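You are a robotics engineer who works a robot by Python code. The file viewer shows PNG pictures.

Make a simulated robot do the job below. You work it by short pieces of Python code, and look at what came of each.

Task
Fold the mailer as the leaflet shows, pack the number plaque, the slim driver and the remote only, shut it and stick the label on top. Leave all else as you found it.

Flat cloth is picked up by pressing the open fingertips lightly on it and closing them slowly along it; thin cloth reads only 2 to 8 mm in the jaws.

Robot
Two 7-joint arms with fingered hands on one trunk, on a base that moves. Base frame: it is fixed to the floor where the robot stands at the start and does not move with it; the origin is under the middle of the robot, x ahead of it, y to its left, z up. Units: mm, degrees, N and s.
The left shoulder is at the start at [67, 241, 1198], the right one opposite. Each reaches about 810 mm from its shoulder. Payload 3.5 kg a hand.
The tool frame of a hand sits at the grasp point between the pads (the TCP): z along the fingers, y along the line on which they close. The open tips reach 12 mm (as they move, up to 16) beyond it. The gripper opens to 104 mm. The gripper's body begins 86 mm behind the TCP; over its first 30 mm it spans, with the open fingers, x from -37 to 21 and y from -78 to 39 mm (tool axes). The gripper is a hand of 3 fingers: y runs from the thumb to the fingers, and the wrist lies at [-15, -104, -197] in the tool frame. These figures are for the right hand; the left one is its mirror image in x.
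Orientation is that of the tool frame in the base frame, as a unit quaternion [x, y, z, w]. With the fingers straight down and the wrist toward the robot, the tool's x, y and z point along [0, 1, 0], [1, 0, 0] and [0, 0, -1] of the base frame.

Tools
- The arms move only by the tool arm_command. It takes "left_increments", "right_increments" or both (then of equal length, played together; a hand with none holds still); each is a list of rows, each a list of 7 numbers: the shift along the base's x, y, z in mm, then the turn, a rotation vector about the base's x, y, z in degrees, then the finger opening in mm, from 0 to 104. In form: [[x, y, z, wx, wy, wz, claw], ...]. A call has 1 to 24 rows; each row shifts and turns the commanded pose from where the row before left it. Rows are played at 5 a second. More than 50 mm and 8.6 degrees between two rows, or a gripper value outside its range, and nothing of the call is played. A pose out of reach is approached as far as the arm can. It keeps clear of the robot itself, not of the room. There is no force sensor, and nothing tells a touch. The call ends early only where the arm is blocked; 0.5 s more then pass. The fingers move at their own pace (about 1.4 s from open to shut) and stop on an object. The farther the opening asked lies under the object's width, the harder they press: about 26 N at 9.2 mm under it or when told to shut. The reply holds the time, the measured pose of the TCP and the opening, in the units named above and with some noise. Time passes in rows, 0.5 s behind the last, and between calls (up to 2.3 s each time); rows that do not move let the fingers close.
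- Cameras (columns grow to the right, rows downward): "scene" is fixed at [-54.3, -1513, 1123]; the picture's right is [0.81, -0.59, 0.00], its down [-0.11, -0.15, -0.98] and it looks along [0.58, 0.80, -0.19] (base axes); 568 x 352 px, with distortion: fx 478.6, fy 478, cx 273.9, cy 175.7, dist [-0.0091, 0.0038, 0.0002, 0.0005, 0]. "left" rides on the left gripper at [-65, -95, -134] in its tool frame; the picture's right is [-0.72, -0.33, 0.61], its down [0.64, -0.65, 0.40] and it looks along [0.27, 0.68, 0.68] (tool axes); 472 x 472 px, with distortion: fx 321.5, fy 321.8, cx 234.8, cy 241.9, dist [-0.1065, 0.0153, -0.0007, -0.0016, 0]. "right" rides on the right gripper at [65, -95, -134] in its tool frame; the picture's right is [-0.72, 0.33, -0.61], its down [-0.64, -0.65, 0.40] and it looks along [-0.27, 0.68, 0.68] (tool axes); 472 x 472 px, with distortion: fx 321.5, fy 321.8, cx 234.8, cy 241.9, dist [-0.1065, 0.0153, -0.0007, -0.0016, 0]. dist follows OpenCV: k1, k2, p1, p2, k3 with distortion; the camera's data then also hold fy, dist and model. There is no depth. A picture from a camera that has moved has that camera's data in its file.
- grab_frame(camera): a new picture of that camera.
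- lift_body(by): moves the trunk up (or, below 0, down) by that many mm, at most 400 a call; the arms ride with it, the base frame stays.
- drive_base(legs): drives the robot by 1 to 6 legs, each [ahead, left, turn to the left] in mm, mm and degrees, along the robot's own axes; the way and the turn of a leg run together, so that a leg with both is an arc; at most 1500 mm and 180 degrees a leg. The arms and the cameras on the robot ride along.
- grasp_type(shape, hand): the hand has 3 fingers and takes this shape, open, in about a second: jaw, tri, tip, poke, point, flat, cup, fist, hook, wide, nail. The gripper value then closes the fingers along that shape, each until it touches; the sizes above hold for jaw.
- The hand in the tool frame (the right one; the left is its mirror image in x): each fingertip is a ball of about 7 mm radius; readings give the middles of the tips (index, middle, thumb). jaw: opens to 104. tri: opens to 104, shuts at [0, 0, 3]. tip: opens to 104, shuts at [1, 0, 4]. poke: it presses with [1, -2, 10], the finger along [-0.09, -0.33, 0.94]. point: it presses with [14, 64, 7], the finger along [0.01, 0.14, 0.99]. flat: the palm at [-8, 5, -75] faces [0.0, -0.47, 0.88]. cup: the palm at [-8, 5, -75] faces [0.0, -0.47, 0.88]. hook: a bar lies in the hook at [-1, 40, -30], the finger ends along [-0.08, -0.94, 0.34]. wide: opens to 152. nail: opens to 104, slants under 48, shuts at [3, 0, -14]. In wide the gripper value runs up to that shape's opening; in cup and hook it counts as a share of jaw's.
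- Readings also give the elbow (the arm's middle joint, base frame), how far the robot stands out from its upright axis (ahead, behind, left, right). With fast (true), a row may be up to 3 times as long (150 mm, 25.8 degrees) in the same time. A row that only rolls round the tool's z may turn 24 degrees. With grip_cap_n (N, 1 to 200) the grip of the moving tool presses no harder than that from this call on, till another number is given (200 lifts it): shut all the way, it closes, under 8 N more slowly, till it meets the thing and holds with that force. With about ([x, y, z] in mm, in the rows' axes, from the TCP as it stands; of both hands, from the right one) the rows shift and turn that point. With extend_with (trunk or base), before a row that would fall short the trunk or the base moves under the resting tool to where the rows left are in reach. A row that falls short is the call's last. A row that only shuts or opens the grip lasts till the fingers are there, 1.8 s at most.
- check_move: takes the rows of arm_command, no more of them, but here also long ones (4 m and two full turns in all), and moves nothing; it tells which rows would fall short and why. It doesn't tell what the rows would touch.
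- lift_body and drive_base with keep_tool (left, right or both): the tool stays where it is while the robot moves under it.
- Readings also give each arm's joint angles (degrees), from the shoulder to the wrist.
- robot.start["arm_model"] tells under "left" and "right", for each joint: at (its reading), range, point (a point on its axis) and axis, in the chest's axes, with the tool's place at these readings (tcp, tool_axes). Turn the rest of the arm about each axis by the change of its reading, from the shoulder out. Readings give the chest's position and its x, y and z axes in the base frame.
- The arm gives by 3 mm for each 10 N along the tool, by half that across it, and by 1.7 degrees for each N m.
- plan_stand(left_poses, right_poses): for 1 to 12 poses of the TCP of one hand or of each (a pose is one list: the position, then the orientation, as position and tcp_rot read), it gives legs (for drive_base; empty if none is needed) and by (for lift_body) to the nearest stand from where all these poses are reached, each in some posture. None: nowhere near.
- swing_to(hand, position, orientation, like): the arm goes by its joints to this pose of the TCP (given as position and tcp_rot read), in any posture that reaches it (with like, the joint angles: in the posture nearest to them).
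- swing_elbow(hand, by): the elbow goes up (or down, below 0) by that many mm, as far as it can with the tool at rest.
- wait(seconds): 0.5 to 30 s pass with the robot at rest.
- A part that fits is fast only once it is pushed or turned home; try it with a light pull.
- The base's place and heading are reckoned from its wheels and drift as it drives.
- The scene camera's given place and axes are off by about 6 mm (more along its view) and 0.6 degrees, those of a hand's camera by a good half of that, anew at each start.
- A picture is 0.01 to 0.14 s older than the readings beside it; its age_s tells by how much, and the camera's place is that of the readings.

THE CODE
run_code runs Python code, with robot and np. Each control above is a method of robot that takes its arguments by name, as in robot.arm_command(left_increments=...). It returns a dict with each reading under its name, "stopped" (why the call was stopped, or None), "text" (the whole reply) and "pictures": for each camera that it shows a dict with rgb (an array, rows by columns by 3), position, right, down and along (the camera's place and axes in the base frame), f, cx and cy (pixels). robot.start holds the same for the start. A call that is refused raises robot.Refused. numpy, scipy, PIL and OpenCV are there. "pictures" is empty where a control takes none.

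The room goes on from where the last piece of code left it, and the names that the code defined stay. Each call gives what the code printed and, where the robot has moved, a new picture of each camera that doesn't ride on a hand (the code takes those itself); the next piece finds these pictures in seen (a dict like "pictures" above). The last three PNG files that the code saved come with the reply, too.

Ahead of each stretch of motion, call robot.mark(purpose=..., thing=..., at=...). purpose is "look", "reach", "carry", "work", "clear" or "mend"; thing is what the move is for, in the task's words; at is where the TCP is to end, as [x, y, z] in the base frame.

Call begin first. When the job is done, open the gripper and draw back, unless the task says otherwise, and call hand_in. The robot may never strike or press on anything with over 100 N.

Request:
begin()

```text
The code runs in /workdir/runs/start0.
t: 0.0
left_position: [395.0, 110.9, 903.4]
left_tcp_rot: [0.707, 0.707, 0.0, 0.0]
left_gripper_width: 103.7
left_shape: jaw
left_fingertips: [[-6.0, 58.2, 3.2], [10.1, 58.5, 4.6], [0.2, -58.6, 1.8]]
left_joint angles: [13.1, -0.4, -28.2, 136.5, -15.3, -107.7, 19.7]
left_elbow: [123.7, 227.2, 902.5]
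right_position: [395.7, -258.6, 937.4]
right_tcp_rot: [0.706, 0.708, -0.001, -0.001]
right_gripper_width: 103.4
right_shape: jaw
right_fingertips: [[6.5, 57.9, 2.6], [-11.8, 58.4, 3.9], [1.0, -59.1, 2.0]]
right_joint angles: [17.3, 45.5, -12.6, 143.8, 31.8, -99.1, 42.4]
right_elbow: [131.5, -451.4, 985.0]
trunk travel left (down, up): [-295.0, 459.0]
robot x, y, heading: [-0.3, 2.1, 0.1]
stands out: [472.0, 240.0, 301.0, 525.0]
chest position: [48.2, -0.7, 1201.6]
chest axes: [[0.9913, 0.0, -0.1315], [0.0, 1.0, 0.0], [0.1315, 0.0, 0.9913]]
at 0 s; pictures: scene
```

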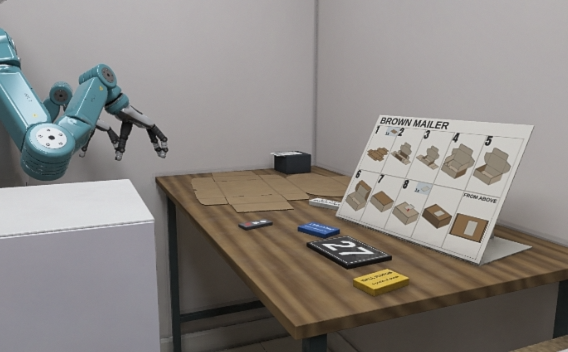

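```python
from PIL import Image
import cv2, json
print(robot.start.keys())
def save(p,name,scale=2):
    im=Image.fromarray(p['rgb']); im=im.resize((int(im.width*scale),int(im.height*scale)),Image.LANCZOS); im.save(name)
P={}
for c in ['scene','left','right']:
    r=robot.grab_frame(camera=c); p=r['pictures'][c]; P[c]=p
    print(c,{k:v for k,v in p.items() if k!='rgb'})
    save(p,c+'.png',3 if c=='scene' else 2)
print(json.dumps(robot.start['arm_model']))
print(robot.start['text'])
```

```text
dict_keys(['stopped', 'text', 't', 'left_position', 'left_tcp_rot', 'left_gripper_width', 'left_shape', 'left_fingertips', 'left_joint angles', 'left_elbow', 'right_position', 'right_tcp_rot', 'right_gripper_width', 'right_shape', 'right_fingertips', 'right_joint angles', 'right_elbow', 'trunk travel left (down, up)', 'robot x, y, heading', 'stands out', 'chest position', 'chest axes', 'pictures', 'arm_model'])
scene {'position': array([  -54.3, -1513. ,  1123. ]), 'right': array([ 0.8097, -0.5868,  0.    ]), 'down': array([-0.1089, -0.1503, -0.9826]), 'along': array([ 0.5766,  0.7956, -0.1856]), 'f': 478.6, 'cx': 273.9, 'cy': 175.7, 'fy': 478.0, 'dist': array([-0.0091,  0.0038,  0.0002,  0.0005,  0.    ]), 'model': 'radial', 'age_s': 0.046}
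left {'position': array([ 299.7,   46.1, 1037.9]), 'right': array([-0.325 , -0.7199, -0.6133]), 'down': array([-0.6535,  0.6397, -0.4046]), 'along': array([ 0.6836,  0.2693, -0.6784]), 'f': 321.5, 'cx': 234.8, 'cy': 241.9, 'fy': 321.8, 'dist': array([-0.1065,  0.0153, -0.0007, -0.0016,  0.    ]), 'model': 'radial', 'age_s': 0.049}
right {'position': array([ 300.8, -195.5, 1071.5]), 'right': array([ 0.3278, -0.7194,  0.6125]), 'down': array([-0.6532, -0.6409, -0.4031]), 'along': array([ 0.6825, -0.268 , -0.68  ]), 'f': 321.5, 'cx': 234.8, 'cy': 241.9, 'fy': 321.8, 'dist': array([-0.1065,  0.0153, -0.0007, -0.0016,  0.    ]), 'model': 'radial', 'age_s': 0.027}
{"left": {"at": [13.13, -0.38, -28.24, 136.52, -15.32, -107.75, 19.69], "range": [[-66.0, 170.0], [-23.0, 147.0], [-147.0, 147.0], [2.0, 144.0], [-164.0, 164.0], [-115.0, 115.0], [-172.0, 172.0]], "point": [[20.0, 173.5, 0.0], [20.0, 240.5, 0.0], [40.6, 239.9, -88.1], [113.1, 224.9, -287.9], [173.4, 186.4, -227.5], [253.8, 125.6, -67.3], [292.4, 125.6, -106.4]], "axis": [[0.0, -1.0, 0.0], [0.9739, 0.0, 0.2271], [-0.2271, 0.0066, 0.9738], [-0.4622, -0.8809, -0.1018], [-0.4251, 0.3209, -0.8464], [-0.2401, -0.9415, -0.2364], [-0.7016, 0.0, 0.7125]], "slides": [false, false, false, false, false, false, false], "tcp": [383.3, 110.5, -249.1], "tool_axes": [[0.0001, 1.0, 0.0], [0.9913, -0.0001, 0.1315], [0.1315, 0.0, -0.9913]]}, "right": {"at": [17.33, 45.52, -12.61, 143.81, 31.84, -99.12, 42.4], "range": [[-66.0, 170.0], [-23.0, 147.0], [-147.0, 147.0], [2.0, 144.0], [-164.0, 164.0], [-115.0, 115.0], [-172.0, 172.0]], "point": [[20.0, -173.5, 0.0], [20.0, -240.5, 0.0], [38.9, -305.1, -60.5], [111.0, -451.3, -197.7], [173.7, -400.5, -150.1], [251.1, -274.4, -32.1], [289.6, -274.4, -71.4]], "axis": [[0.0, -1.0, 0.0], [-0.9546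, 0.0, -0.2978], [0.2087, -0.7135, -0.6689], [0.0011, -0.6837, 0.7297], [0.409, 0.6662, 0.6236], [0.4823, -0.738, 0.472], [0.7, 0.0008, -0.7142]], "slides": [false, false, false, false, false, false, false], "tcp": [380.2, -259.2, -214.2], "tool_axes": [[-0.001, 1.0, 0.0001], [0.9916, 0.001, 0.1292], [0.1292, 0.0002, -0.9916]]}}
t: 0.0
left_position: [395.0, 110.9, 903.4]
left_tcp_rot: [0.707, 0.707, 0.0, 0.0]
left_gripper_width: 103.7
left_shape: jaw
left_fingertips: [[-6.0, 58.2, 3.2], [10.1, 58.5, 4.6], [0.2, -58.6, 1.8]]
left_joint angles: [13.1, -0.4, -28.2, 136.5, -15.3, -107.7, 19.7]
left_elbow: [123.7, 227.2, 902.5]
right_position: [395.7, -258.6, 937.4]
right_tcp_rot: [0.706, 0.708, -0.001, -0.001]
right_gripper_width: 103.4
right_shape: jaw
right_fingertips: [[6.5, 57.9, 2.6], [-11.8, 58.4, 3.9], [1.0, -59.1, 2.0]]
right_joint angles: [17.3, 45.5, -12.6, 143.8, 31.8, -99.1, 42.4]
right_elbow: [131.5, -451.4, 985.0]
trunk travel left (down, up): [-295.0, 459.0]
robot x, y, heading: [-0.3, 2.1, 0.1]
stands out: [472.0, 240.0, 301.0, 525.0]
chest position: [48.2, -0.7, 1201.6]
chest axes: [[0.9913, 0.0, -0.1315], [0.0, 1.0, 0.0], [0.1315, 0.0, 0.9913]]
at 0 s; pictures: scene.png, left.png, right.png
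```

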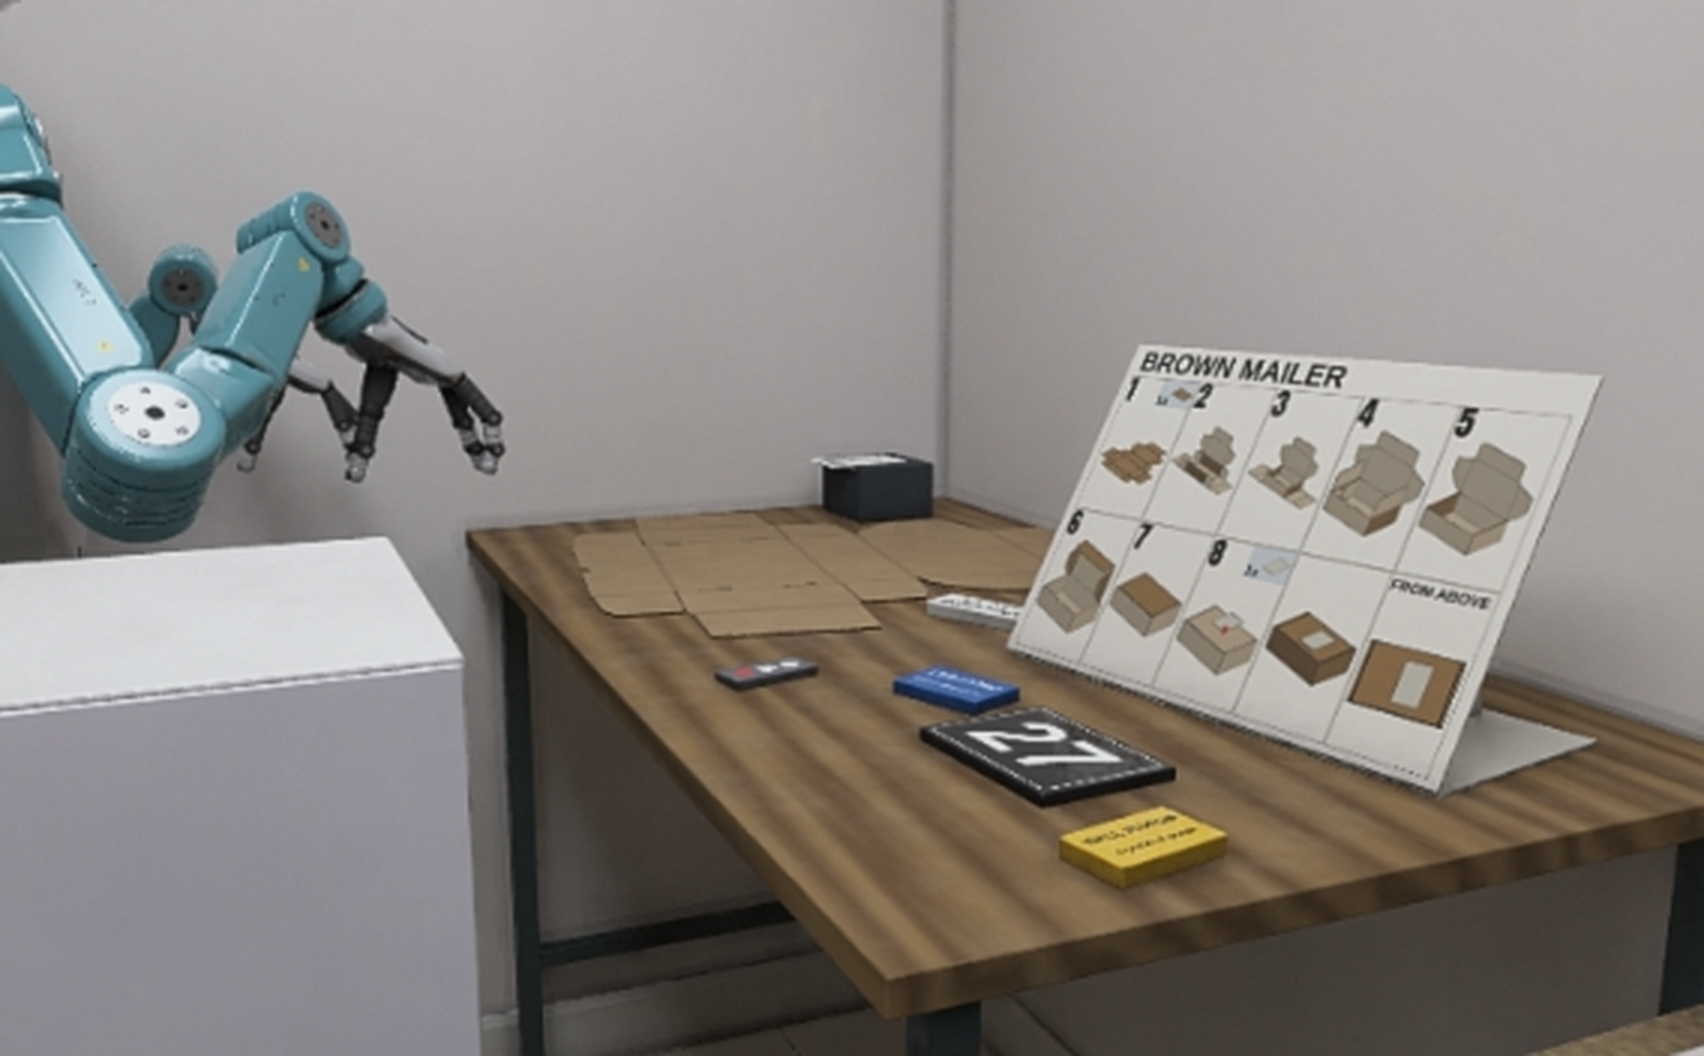

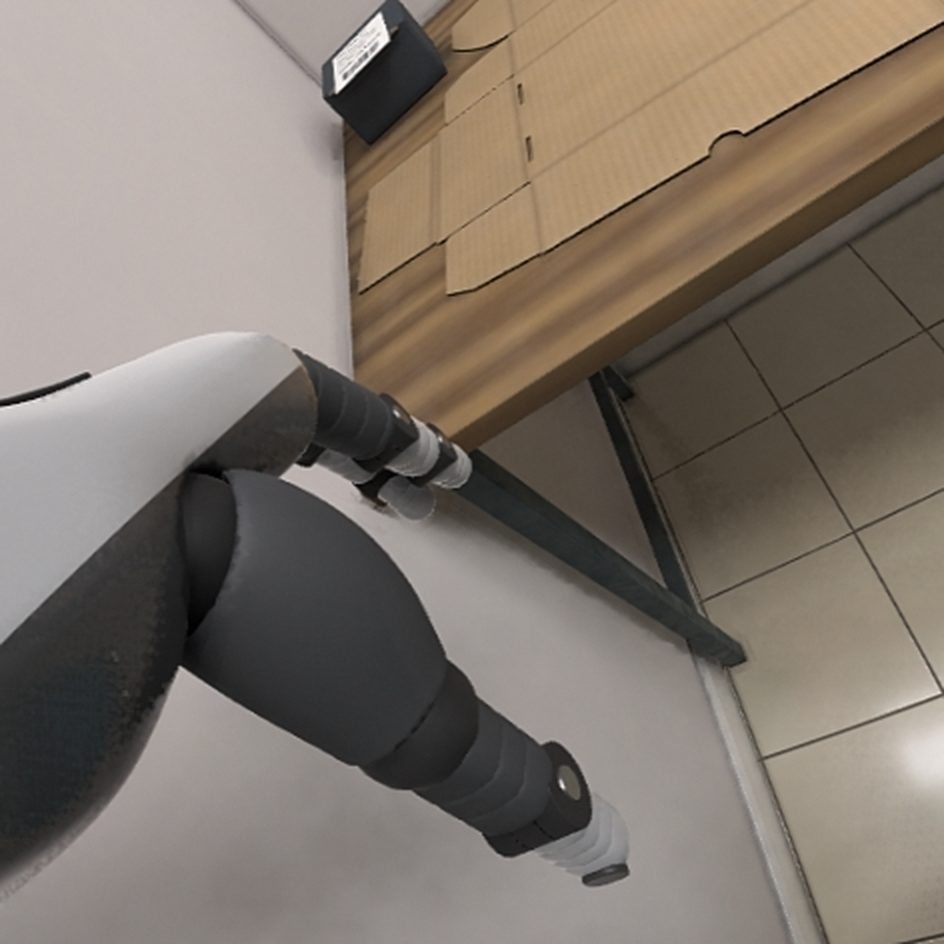

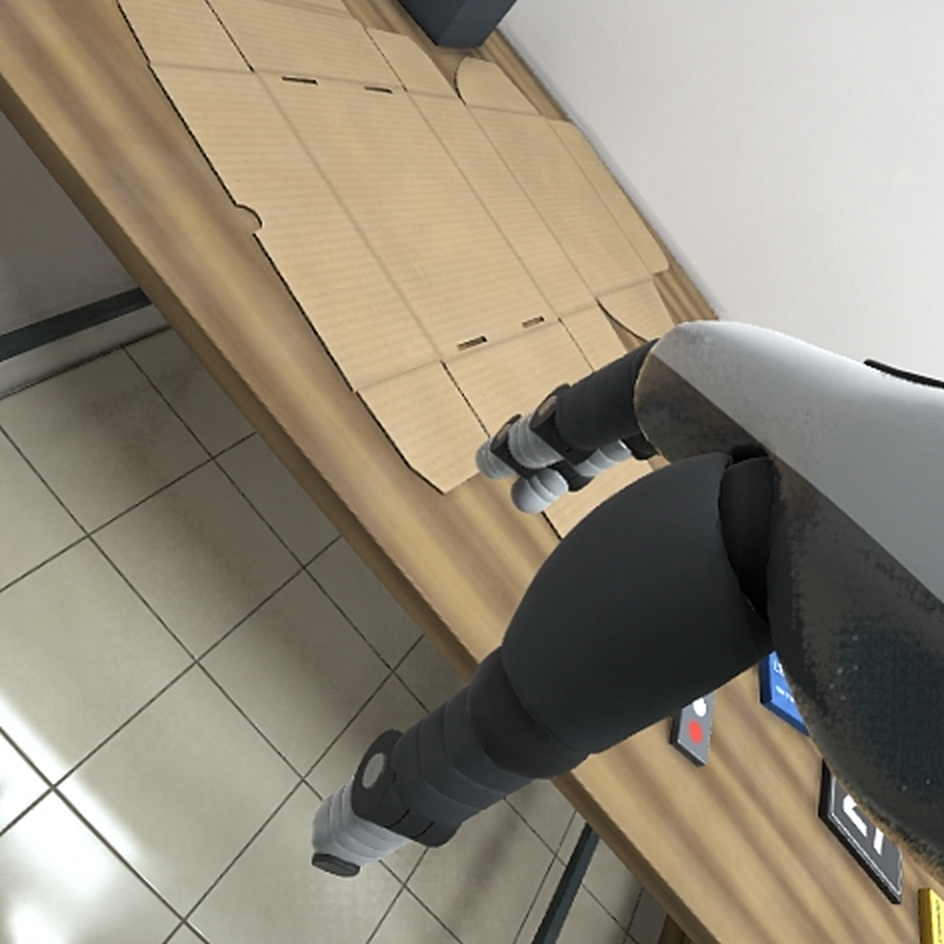

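```python
def avg(c,n=8):
    ps=[robot.grab_frame(camera=c)['pictures'][c] for i in range(n)]
    p=dict(ps[-1]); p['rgb']=np.clip(np.mean([q['rgb'].astype(float) for q in ps],0)+.5,0,255).astype(np.uint8)
    for k in ['position','right','down','along']: p[k]=np.mean([q[k] for q in ps],0)
    return p
S0=avg('scene',16); L0=avg('left',6); R0=avg('right',6)
def crop(p,box,name,s):
    im=Image.fromarray(p['rgb']).crop(box); im.resize((int(im.width*s),int(im.height*s)),Image.BICUBIC).save(name)
crop(S0,(330,108,540,270),'leaf.png',8)
crop(S0,(150,140,420,300),'tab.png',6)
print(robot.grab_frame(camera='scene')['t'] if 't' in r else r.keys())
```

```text
dict_keys(['stopped', 'text', 'taken', 'pictures'])
at 0 s; pictures: leaf.png, tab.png
```

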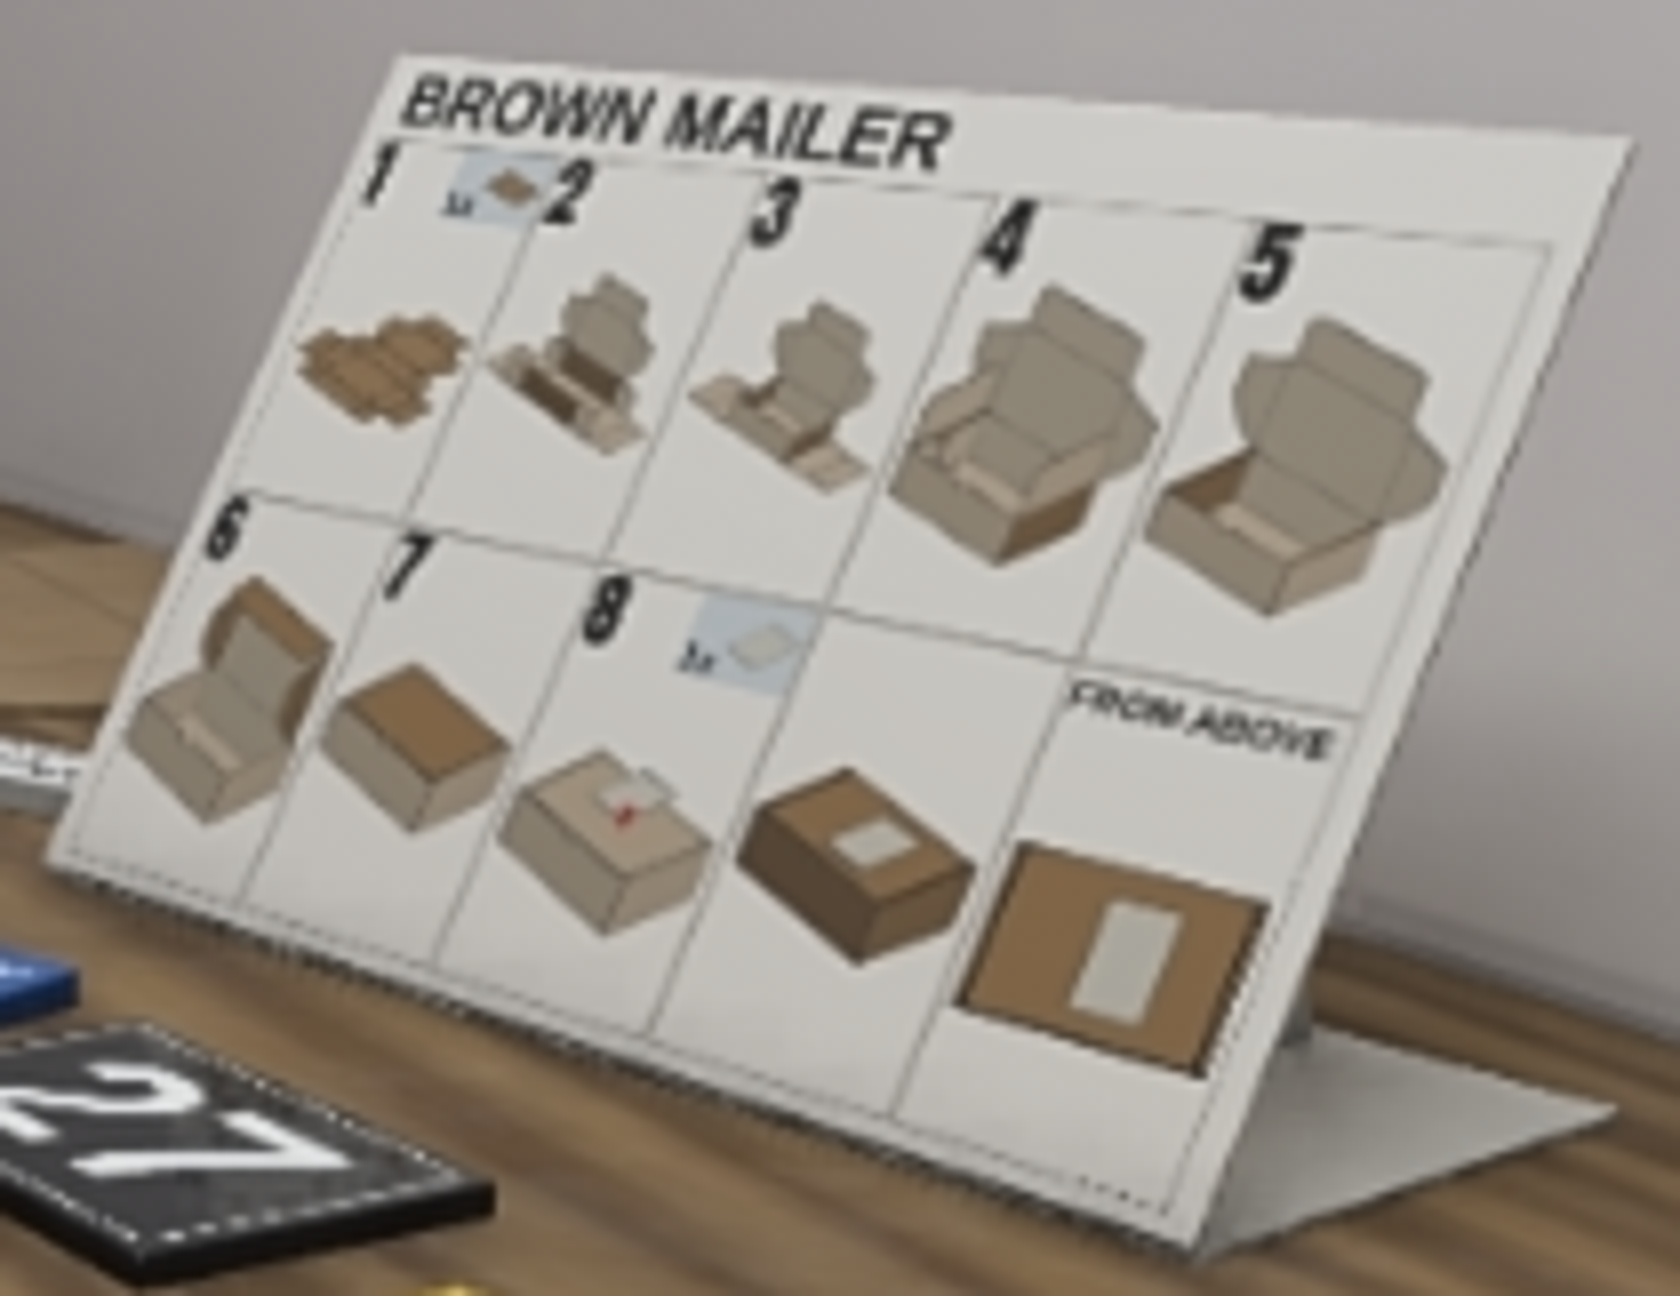

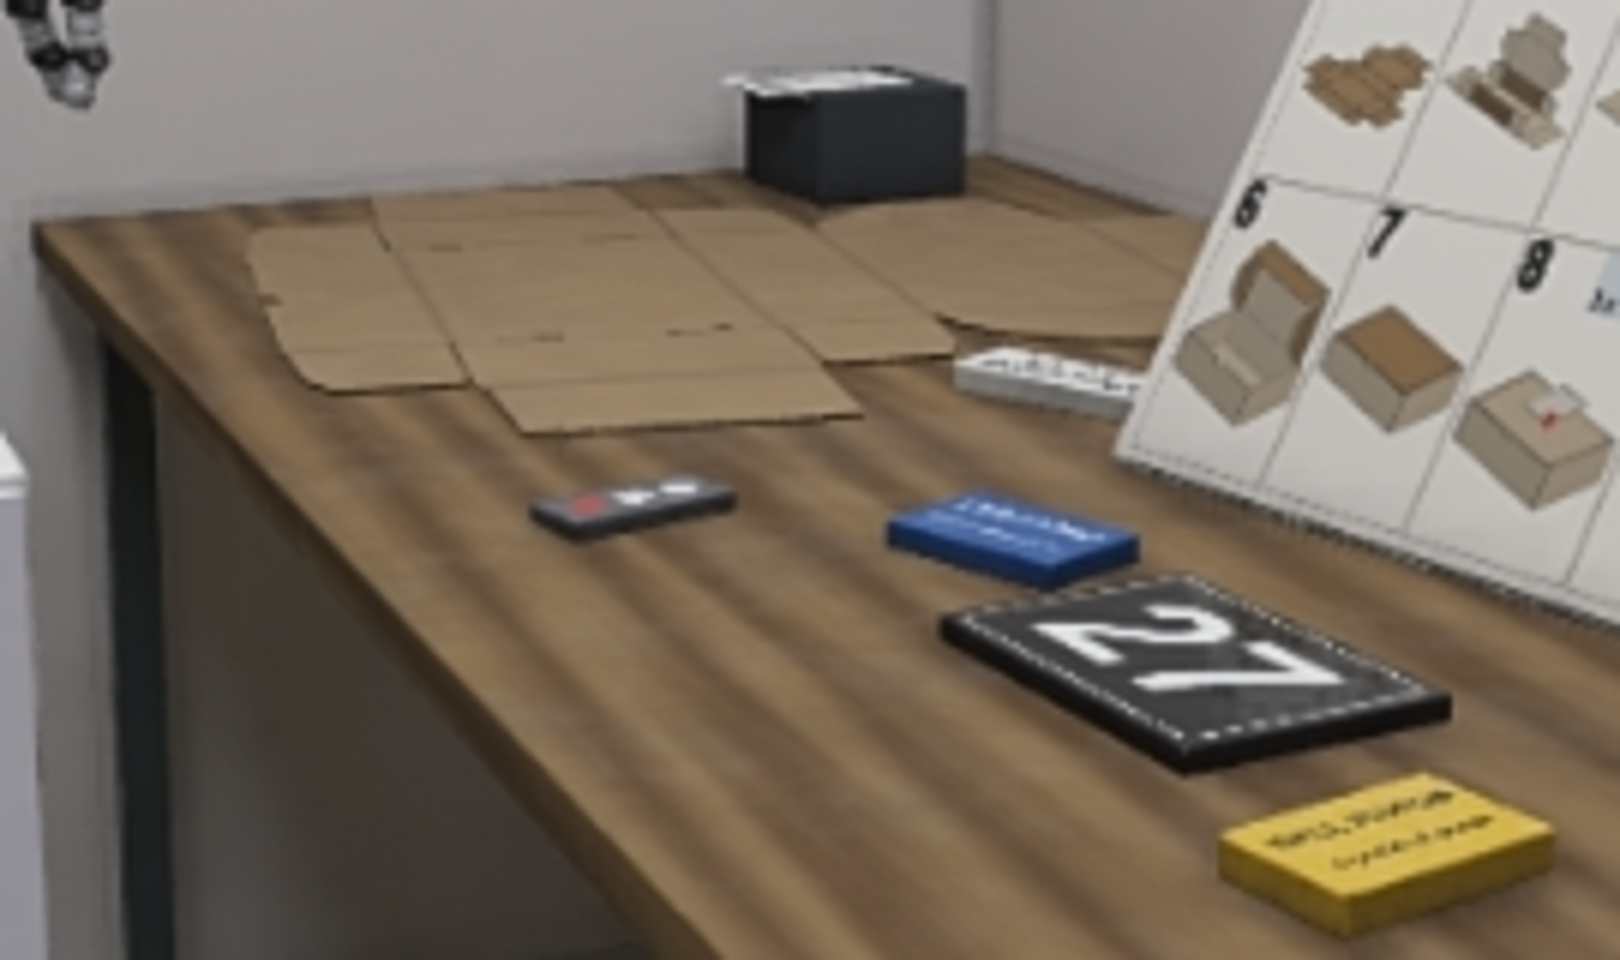

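```python
from scipy.spatial.transform import Rotation as Rot
from scipy.optimize import least_squares
def Kof(p): return np.array([[p['f'],0,p['cx']],[0,p['fy'],p['cy']],[0,0,1.]])
def Rof(p):
    R=np.array([p['right'],p['down'],p['along']],float); u,s,vt=np.linalg.svd(R); return u@vt
def ray(p,uv):
    x=cv2.undistortPointsIter(np.array(uv,float).reshape(-1,1,2),Kof(p),np.array(p['dist'],float),None,None,(3,50,1e-9)).reshape(-1,2)
    d=np.c_[x,np.ones(len(x))]@Rof(p); d/=np.linalg.norm(d,axis=1)[:,None]
    return d[0] if np.ndim(uv)==1 else d
def proj(p,X):
    X=np.array(X,float); sh=X.shape[:-1]; c=(X.reshape(-1,3)-p['position'])@Rof(p).T
    z=c[:,2]; x=c[:,0]/z; y=c[:,1]/z; r2=x*x+y*y; k1,k2,p1,p2,k3=p['dist']
    f=1+k1*r2+k2*r2**2
    u=p['f']*(x*f+2*p1*x*y+p2*(r2+2*x*x))+p['cx']; v=p['fy']*(y*f+p1*(r2+2*y*y)+2*p2*x*y)+p['cy']
    bad=(z<=1)|(r2>3); u[bad]=-9999; v[bad]=-9999
    return np.stack([u,v],-1).reshape(sh+(2,))
def onz(p,uv,z):
    d=ray(p,uv); return p['position']+d*((z-p['position'][2])/d[...,2])[...,None]
def tri(obs):
    A=np.zeros((3,3)); b=np.zeros(3)
    for p,uv in obs:
        d=ray(p,uv); M=np.eye(3)-np.outer(d,d); A+=M; b+=M@p['position']
    X=np.linalg.solve(A,b)
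    return X,[np.round(proj(p,X)-uv,1) for p,uv in obs]
def ortho(p,z,xr,yr,s=2,name=None,grid=50):
    # picture: up=+x, left=+y
    xs=np.arange(xr[1],xr[0],-1/s); ys=np.arange(yr[1],yr[0],-1/s)
    X=np.stack(list(np.meshgrid(xs,ys,indexing='ij'))+[np.full((len(xs),len(ys)),z)],-1)
    uv=proj(p,X).astype(np.float32)
    im=cv2.remap(p['rgb'],uv[...,0],uv[...,1],cv2.INTER_CUBIC)
    if grid:
        for x in range(int(np.ceil(xr[0]/grid))*grid,int(xr[1]),grid):
            r=int((xr[1]-x)*s); cv2.line(im,(0,r),(12,r),(255,0,0),1); cv2.putText(im,str(x),(14,r+4),0,.45,(255,0,0),1)
            for y in range(int(np.ceil(yr[0]/grid))*grid,int(yr[1]),grid):
                cv2.drawMarker(im,(int((yr[1]-y)*s),r),(0,0,255),cv2.MARKER_CROSS,6,1)
        for y in range(int(np.ceil(yr[0]/grid))*grid,int(yr[1]),grid):
            c=int((yr[1]-y)*s); cv2.putText(im,str(y),(c-14,14),0,.45,(255,0,0),1)
    if name: Image.fromarray(im).save(name)
    return im
np.set_printoptions(precision=1,suppress=True,linewidth=160)
h=lambda u,v:np.array([(u+.5)/2-.5,(v+.5)/2-.5])
sc=lambda u,v:np.array([150+(u+.5)/6-.5,140+(v+.5)/6-.5])
print(tri([(L0,h(529,148)),(R0,h(299,80))]))
print(tri([(L0,h(520,93)),(R0,h(378,90))]))
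print(tri([(L0,h(529,183)),(R0,h(252,70))]))
print(tri([(L0,h(529,148)),(R0,h(299,80)),(S0,sc(440,247))]))
print(tri([(R0,h(472,343)),(S0,sc(535,338))]))
print(tri([(R0,h(533,322)),(S0,sc(700,330))]))
print(tri([(R0,h(444,492)),(S0,sc(328,392))]))
print(tri([(L0,h(370,143)),(S0,sc(745,178))]))
```

```text
(array([793.4, -23.9, 786.3]), [array([-1.4, -1.3]), array([-1.1,  1.6])])
(array([879.6, -58.7, 785.4]), [array([-1.3, -1.2]), array([-1. ,  1.4])])
(array([755.8,  -3.1, 786. ]), [array([-1.7, -1.6]), array([-1.3,  2. ])])
(array([796.6, -23.7, 783.7]), [array([-1.4, -0.5]), array([-0.9,  2.4]), array([ 0.1, -0.4])])
(array([ 715.6, -260.1,  779.2]), [array([ 1.2, -1. ]), array([-0.4,  0.7])])
(array([ 798. , -294.9,  780.4]), [array([ 0.3, -0.2]), array([-0.1,  0.2])])
(array([ 574.8, -297.5,  779.5]), [array([ 0.9, -0.7]), array([-0.3,  0.4])])
(array([1092.4,   71. ,  779.4]), [array([-0.5, -0.5]), array([-0.1,  0.3])])
at 0 s; pictures: none, as the robot has not moved
```

```python
ortho(R0,782,(450,1300),(-550,250),1.5,'oR.png');ortho(L0,782,(450,1300),(-550,250),1.5,'oL.png');ortho(S0,780,(300,1400),(-1150,300),1.1,'oS.png',100);
```

```text
at 0 s; pictures: oR.png, oL.png, oS.png
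```

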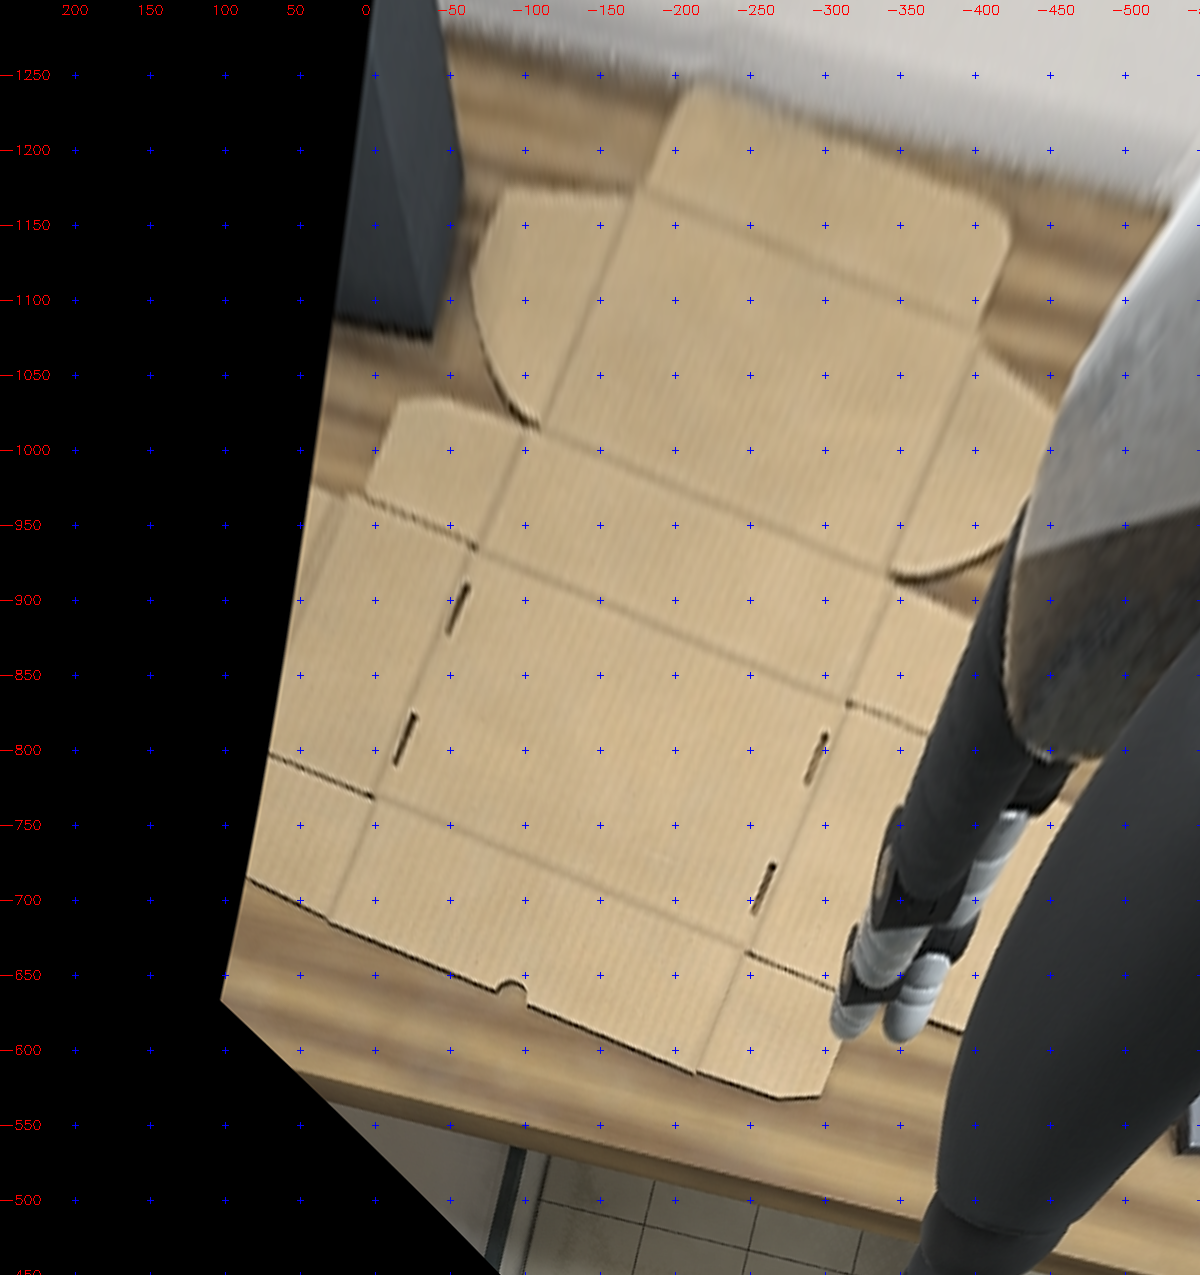

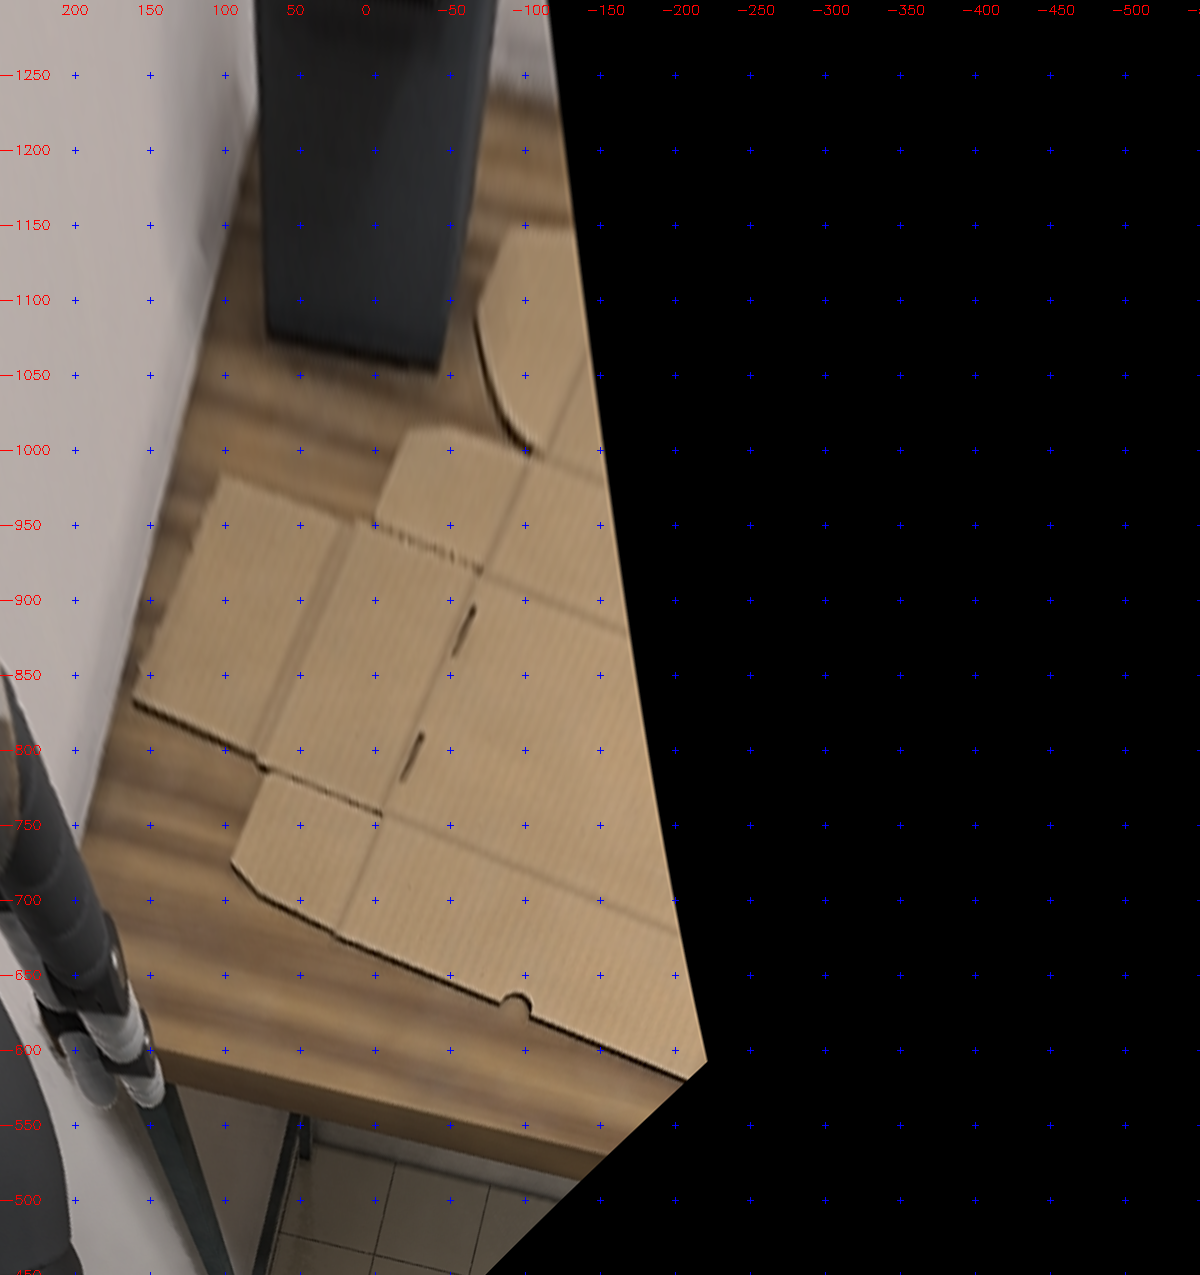

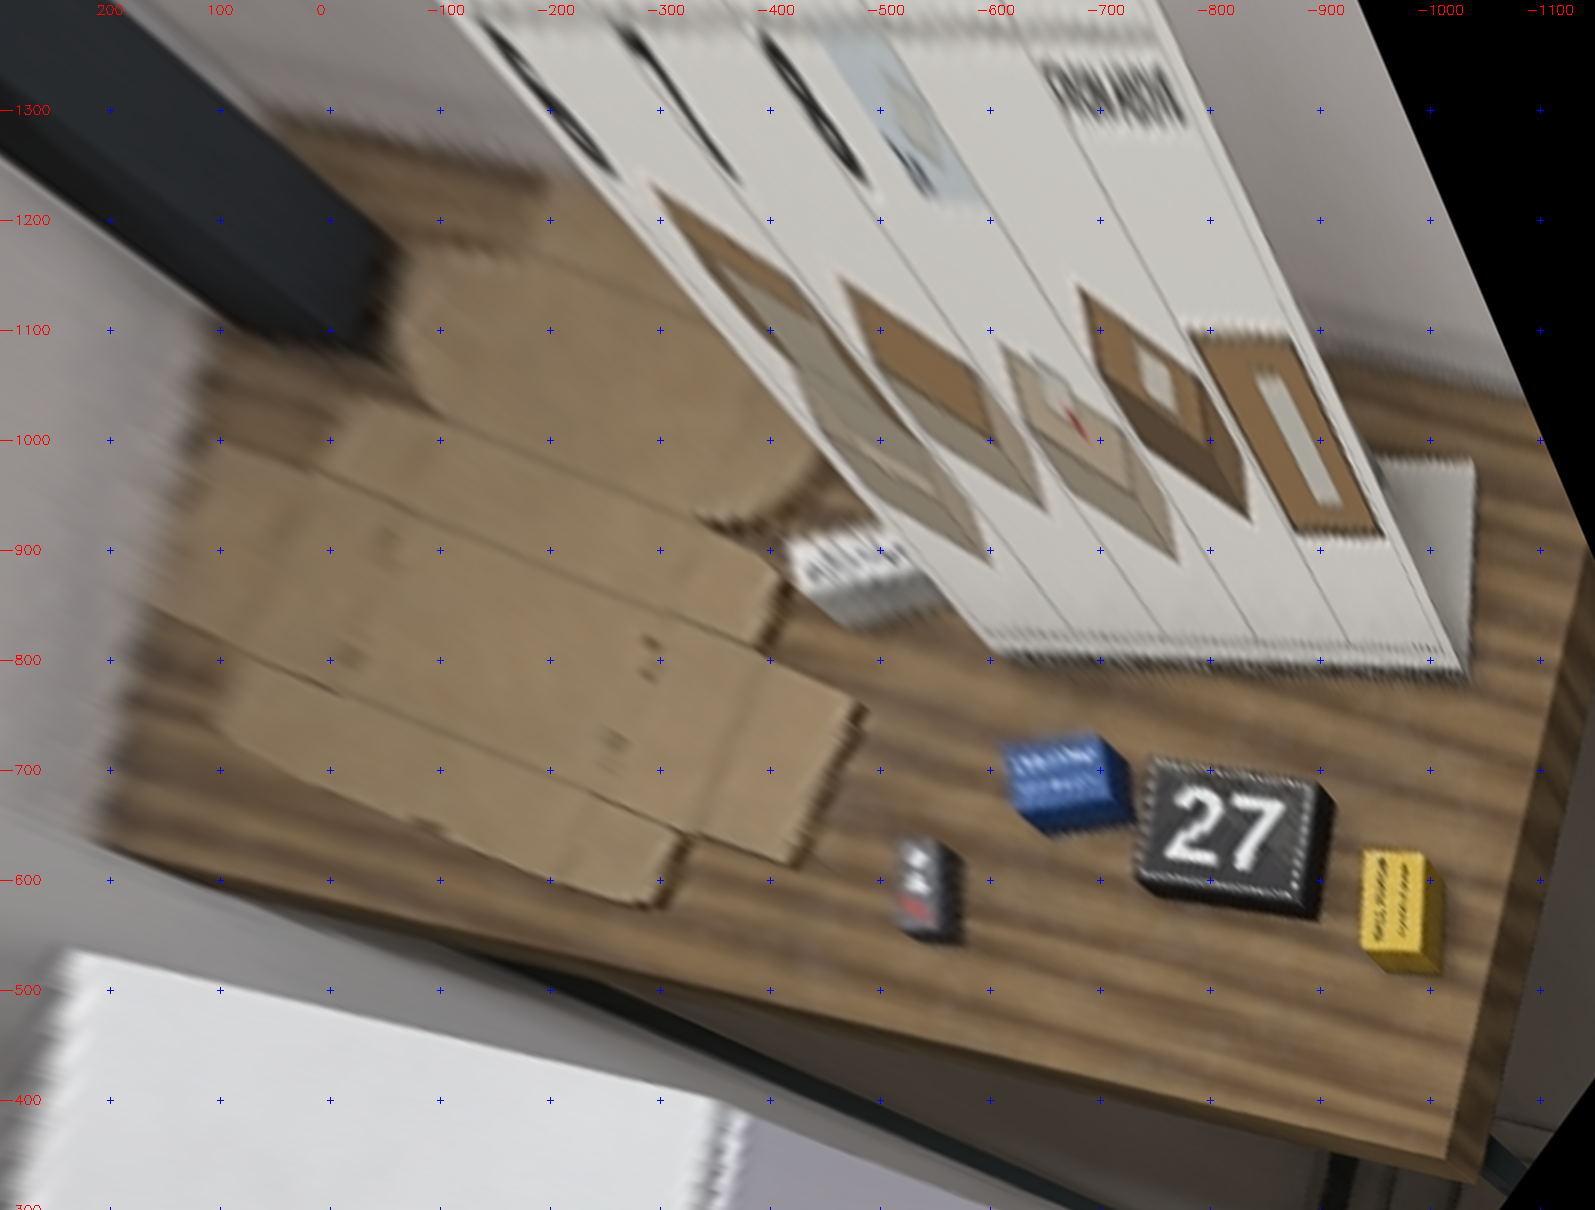

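```python
AM=robot.start['arm_model']
ST=dict(robot.start)
def fk(hand,q,chest=None):
    m=AM[hand]; R=np.eye(3); t=np.zeros(3); pts=[]
    for i in range(7):
        a=np.array(m['axis'][i],float); a/=np.linalg.norm(a); p=np.array(m['point'][i])
        pts.append(R@p+t)
        Ri=cv2.Rodrigues(a*np.radians(q[i]-m['at'][i]))[0]
        t=R@(p-Ri@p)+t; R=R@Ri
    tcp=R@np.array(m['tcp'])+t; Rt=R@np.array(m['tool_axes']).T
    if chest is None: chest=(np.array(ST['chest position']),np.array(ST['chest axes']).T)
    c,C=chest
    return C@tcp+c, C@Rt, np.array(pts)@C.T+c
for hnd in ['left','right']:
    p,R,pts=fk(hnd,ST[hnd+'_joint angles']); print(p,'\n',np.round(R,2),'\n',pts); print(np.linalg.norm(pts[3]-pts[1]),np.linalg.norm(pts[5]-pts[3]),np.linalg.norm(pts[6]-pts[5]),(pts[5:]-p)@R)
r=robot.check_move(right_increments=[[60,-110,120,0,0,-50,104]])
print(r)
print(robot.plan_stand(left_poses=[[800,-100,790,.707,.707,0,0]],right_poses=[[900,-380,790,.707,.707,0,0]]))
```

```text
[395.5 109.8 904.1] 
 [[-0.  1. -0.]
 [ 1.  0. -0.]
 [-0. -0. -1.]] 
 [[  68.   172.8 1199. ]
 [  68.   239.8 1199. ]
 [  76.8  239.2 1108.9]
 [ 122.3  224.1  901.3]
 [ 190.1  185.7  953.2]
 [ 291.   125.  1101.4]
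 [ 324.1  125.  1057.5]]
302.9759821649367 279.8555742616472 54.94245369702075 [[  15.1 -104.5 -197.2]
 [  15.1  -71.3 -153.4]]
[ 397.  -259.9  939.2] 
 [[-0.  1. -0.]
 [ 1.  0.  0.]
 [ 0. -0. -1.]] 
 [[  68.  -174.2 1199. ]
 [  68.  -241.2 1199. ]
 [  78.8 -305.8 1136.5]
 [ 132.1 -451.9  990.9]
 [ 200.6 -401.2 1029.8]
 [ 292.9 -275.1 1136.6]
 [ 325.9 -275.1 1092.6]]
302.9874765023888 279.8990383825913 55.01493399720408 [[ -15.1 -104.5 -197.2]
 [ -15.1  -71.4 -153.3]]
{'stopped': None, 'text': 'every row is in reach\nright fingertips at the last pose, as now bent (base frame): [[498.0, -410.0, 1055.0], [486.0, -421.0, 1054.0], [418.0, -324.0, 1057.0]]', 'every row is in reach': '', 'right fingertips at the last pose, as now bent (base frame)': [[498.0, -410.0, 1055.0], [486.0, -421.0, 1054.0], [418.0, -324.0, 1057.0]], 'pictures': {}}
{'stopped': None, 'text': 'legs: [[225.0, 0.0, 0.0]]\nby: -200.0', 'legs': [[225.0, 0.0, 0.0]], 'by': -200.0, 'pictures': {}}
at 0 s; pictures: scene
```

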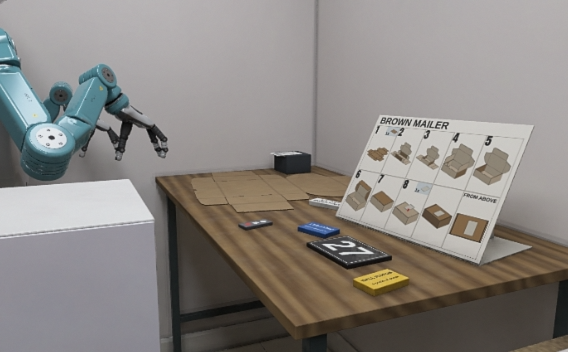

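```python
RD=np.array([[0,1,0],[1,0,0],[0,0,-1.]])
def rz(a): return Rot.from_euler('z',a,degrees=True).as_matrix()
def ry(a): return Rot.from_euler('y',a,degrees=True).as_matrix()
def rx(a): return Rot.from_euler('x',a,degrees=True).as_matrix()
def Rq(q): return Rot.from_quat(q).as_matrix()
CAM={}
for hnd,p in (('left',L0),('right',R0)):
    Rt=Rq(ST[hnd+'_tcp_rot']); CAM[hnd]=(np.array([-65. if hnd=='left' else 65.,-95,-134]), Rof(p)@Rt)
    print(np.round(CAM[hnd][1],3)*100, (p['position']-ST[hnd+'_position'])@Rt)
def camat(hand,p,R):
    c=dict(L0 if hand=='left' else R0); c['position']=np.array(p)+R@CAM[hand][0]; A=CAM[hand][1]@R.T
    c['right'],c['down'],c['along']=A; return c
def drawl(im,c,pts,col=(255,0,0),s=1,closed=True):
    pts=np.array(pts,float)
    n=len(pts)
    for i in range(n if closed else n-1):
        seg=np.linspace(pts[i],pts[(i+1)%n],12); uv=(proj(c,seg)+.5)*s-.5
        for a,b in zip(uv[:-1],uv[1:]):
            if a[0]>-3000 and b[0]>-3000: cv2.line(im,tuple(np.round(a*8).astype(int)),tuple(np.round(b*8).astype(int)),col,1,cv2.LINE_AA,3)
# leaflet corners
lb0=onz(S0,[335.5,215.7],780); lb1=onz(S0,[479.8,264.5],780)
print(lb0,lb1)
def f(v):
    n=np.cross(lb1-lb0,[0,0,1]); n/=np.linalg.norm(n); n=-n if n[0]<0 else n
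    o=n*v[0]+[0,0,v[1]]
    return np.r_[proj(S0,lb0+o)-[379,114.3],proj(S0,lb1+o)-[534,124.5]],o
s=least_squares(lambda v:f(v)[0],[100,250]); lo=f(s.x)[1]; print(s.x,s.fun)
LEAF=[lb0,lb1,lb1+lo,lb0+lo]
def sq(x,y,a=30,z=790): return [[x-a,y-a,z],[x+a,y-a,z],[x+a,y+a,z],[x-a,y+a,z]]
def pv(hand,p,R):
    c=camat(hand,p,R); im=(c['rgb']//2).copy()
    drawl(im,c,LEAF,(255,255,255))
    for xy,col in [((870,-480),(255,255,255)),((680,-675),(0,100,255)),((640,-820),(0,255,255)),((570,-970),(255,255,0)),((590,-545),(255,0,0)),((800,-158),(0,255,0))]: drawl(im,c,sq(*xy),col)
    drawl(im,c,[onz(S0,[129.5,179],z) for z in (930,1020)],(255,0,255)); drawl(im,c,[onz(S0,[154,220],z) for z in (930,1020)],(255,0,255))
    return im
cands=[([520,-480,1000],rz(-55)@RD),([520,-520,1050],rz(-70)@ry(-15)@RD),([480,-480,1080],rz(-60)@ry(-10)@rx(-15)@RD),([560,-540,1000],rz(-75)@ry(-15)@RD),([480,-450,1000],rz(-60)@ry(-20)@RD),([450,-400,1050],rz(-60)@ry(-10)@RD)]
ims=[pv('right',*c) for c in cands]
Image.fromarray(np.vstack([np.hstack(ims[:3]),np.hstack(ims[3:])])).save('pv.png')
```

```text
[[-72.  -32.5  61.3]
 [ 64.  -65.4  40.5]
 [ 26.9  68.4  67.8]] [ -64.8  -95.3 -134.5]
[[-72.   32.4 -61.3]
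 [-63.9 -65.4  40.5]
 [-27.   68.4  67.8]] [  63.4  -95.1 -133.8]
[ 805.9 -606.9  780. ] [  788.5 -1033.5   780. ]
[147.6 265.7] [-0.1 -0.2  0.1  0.1]
at 0 s; pictures: pv.png
```

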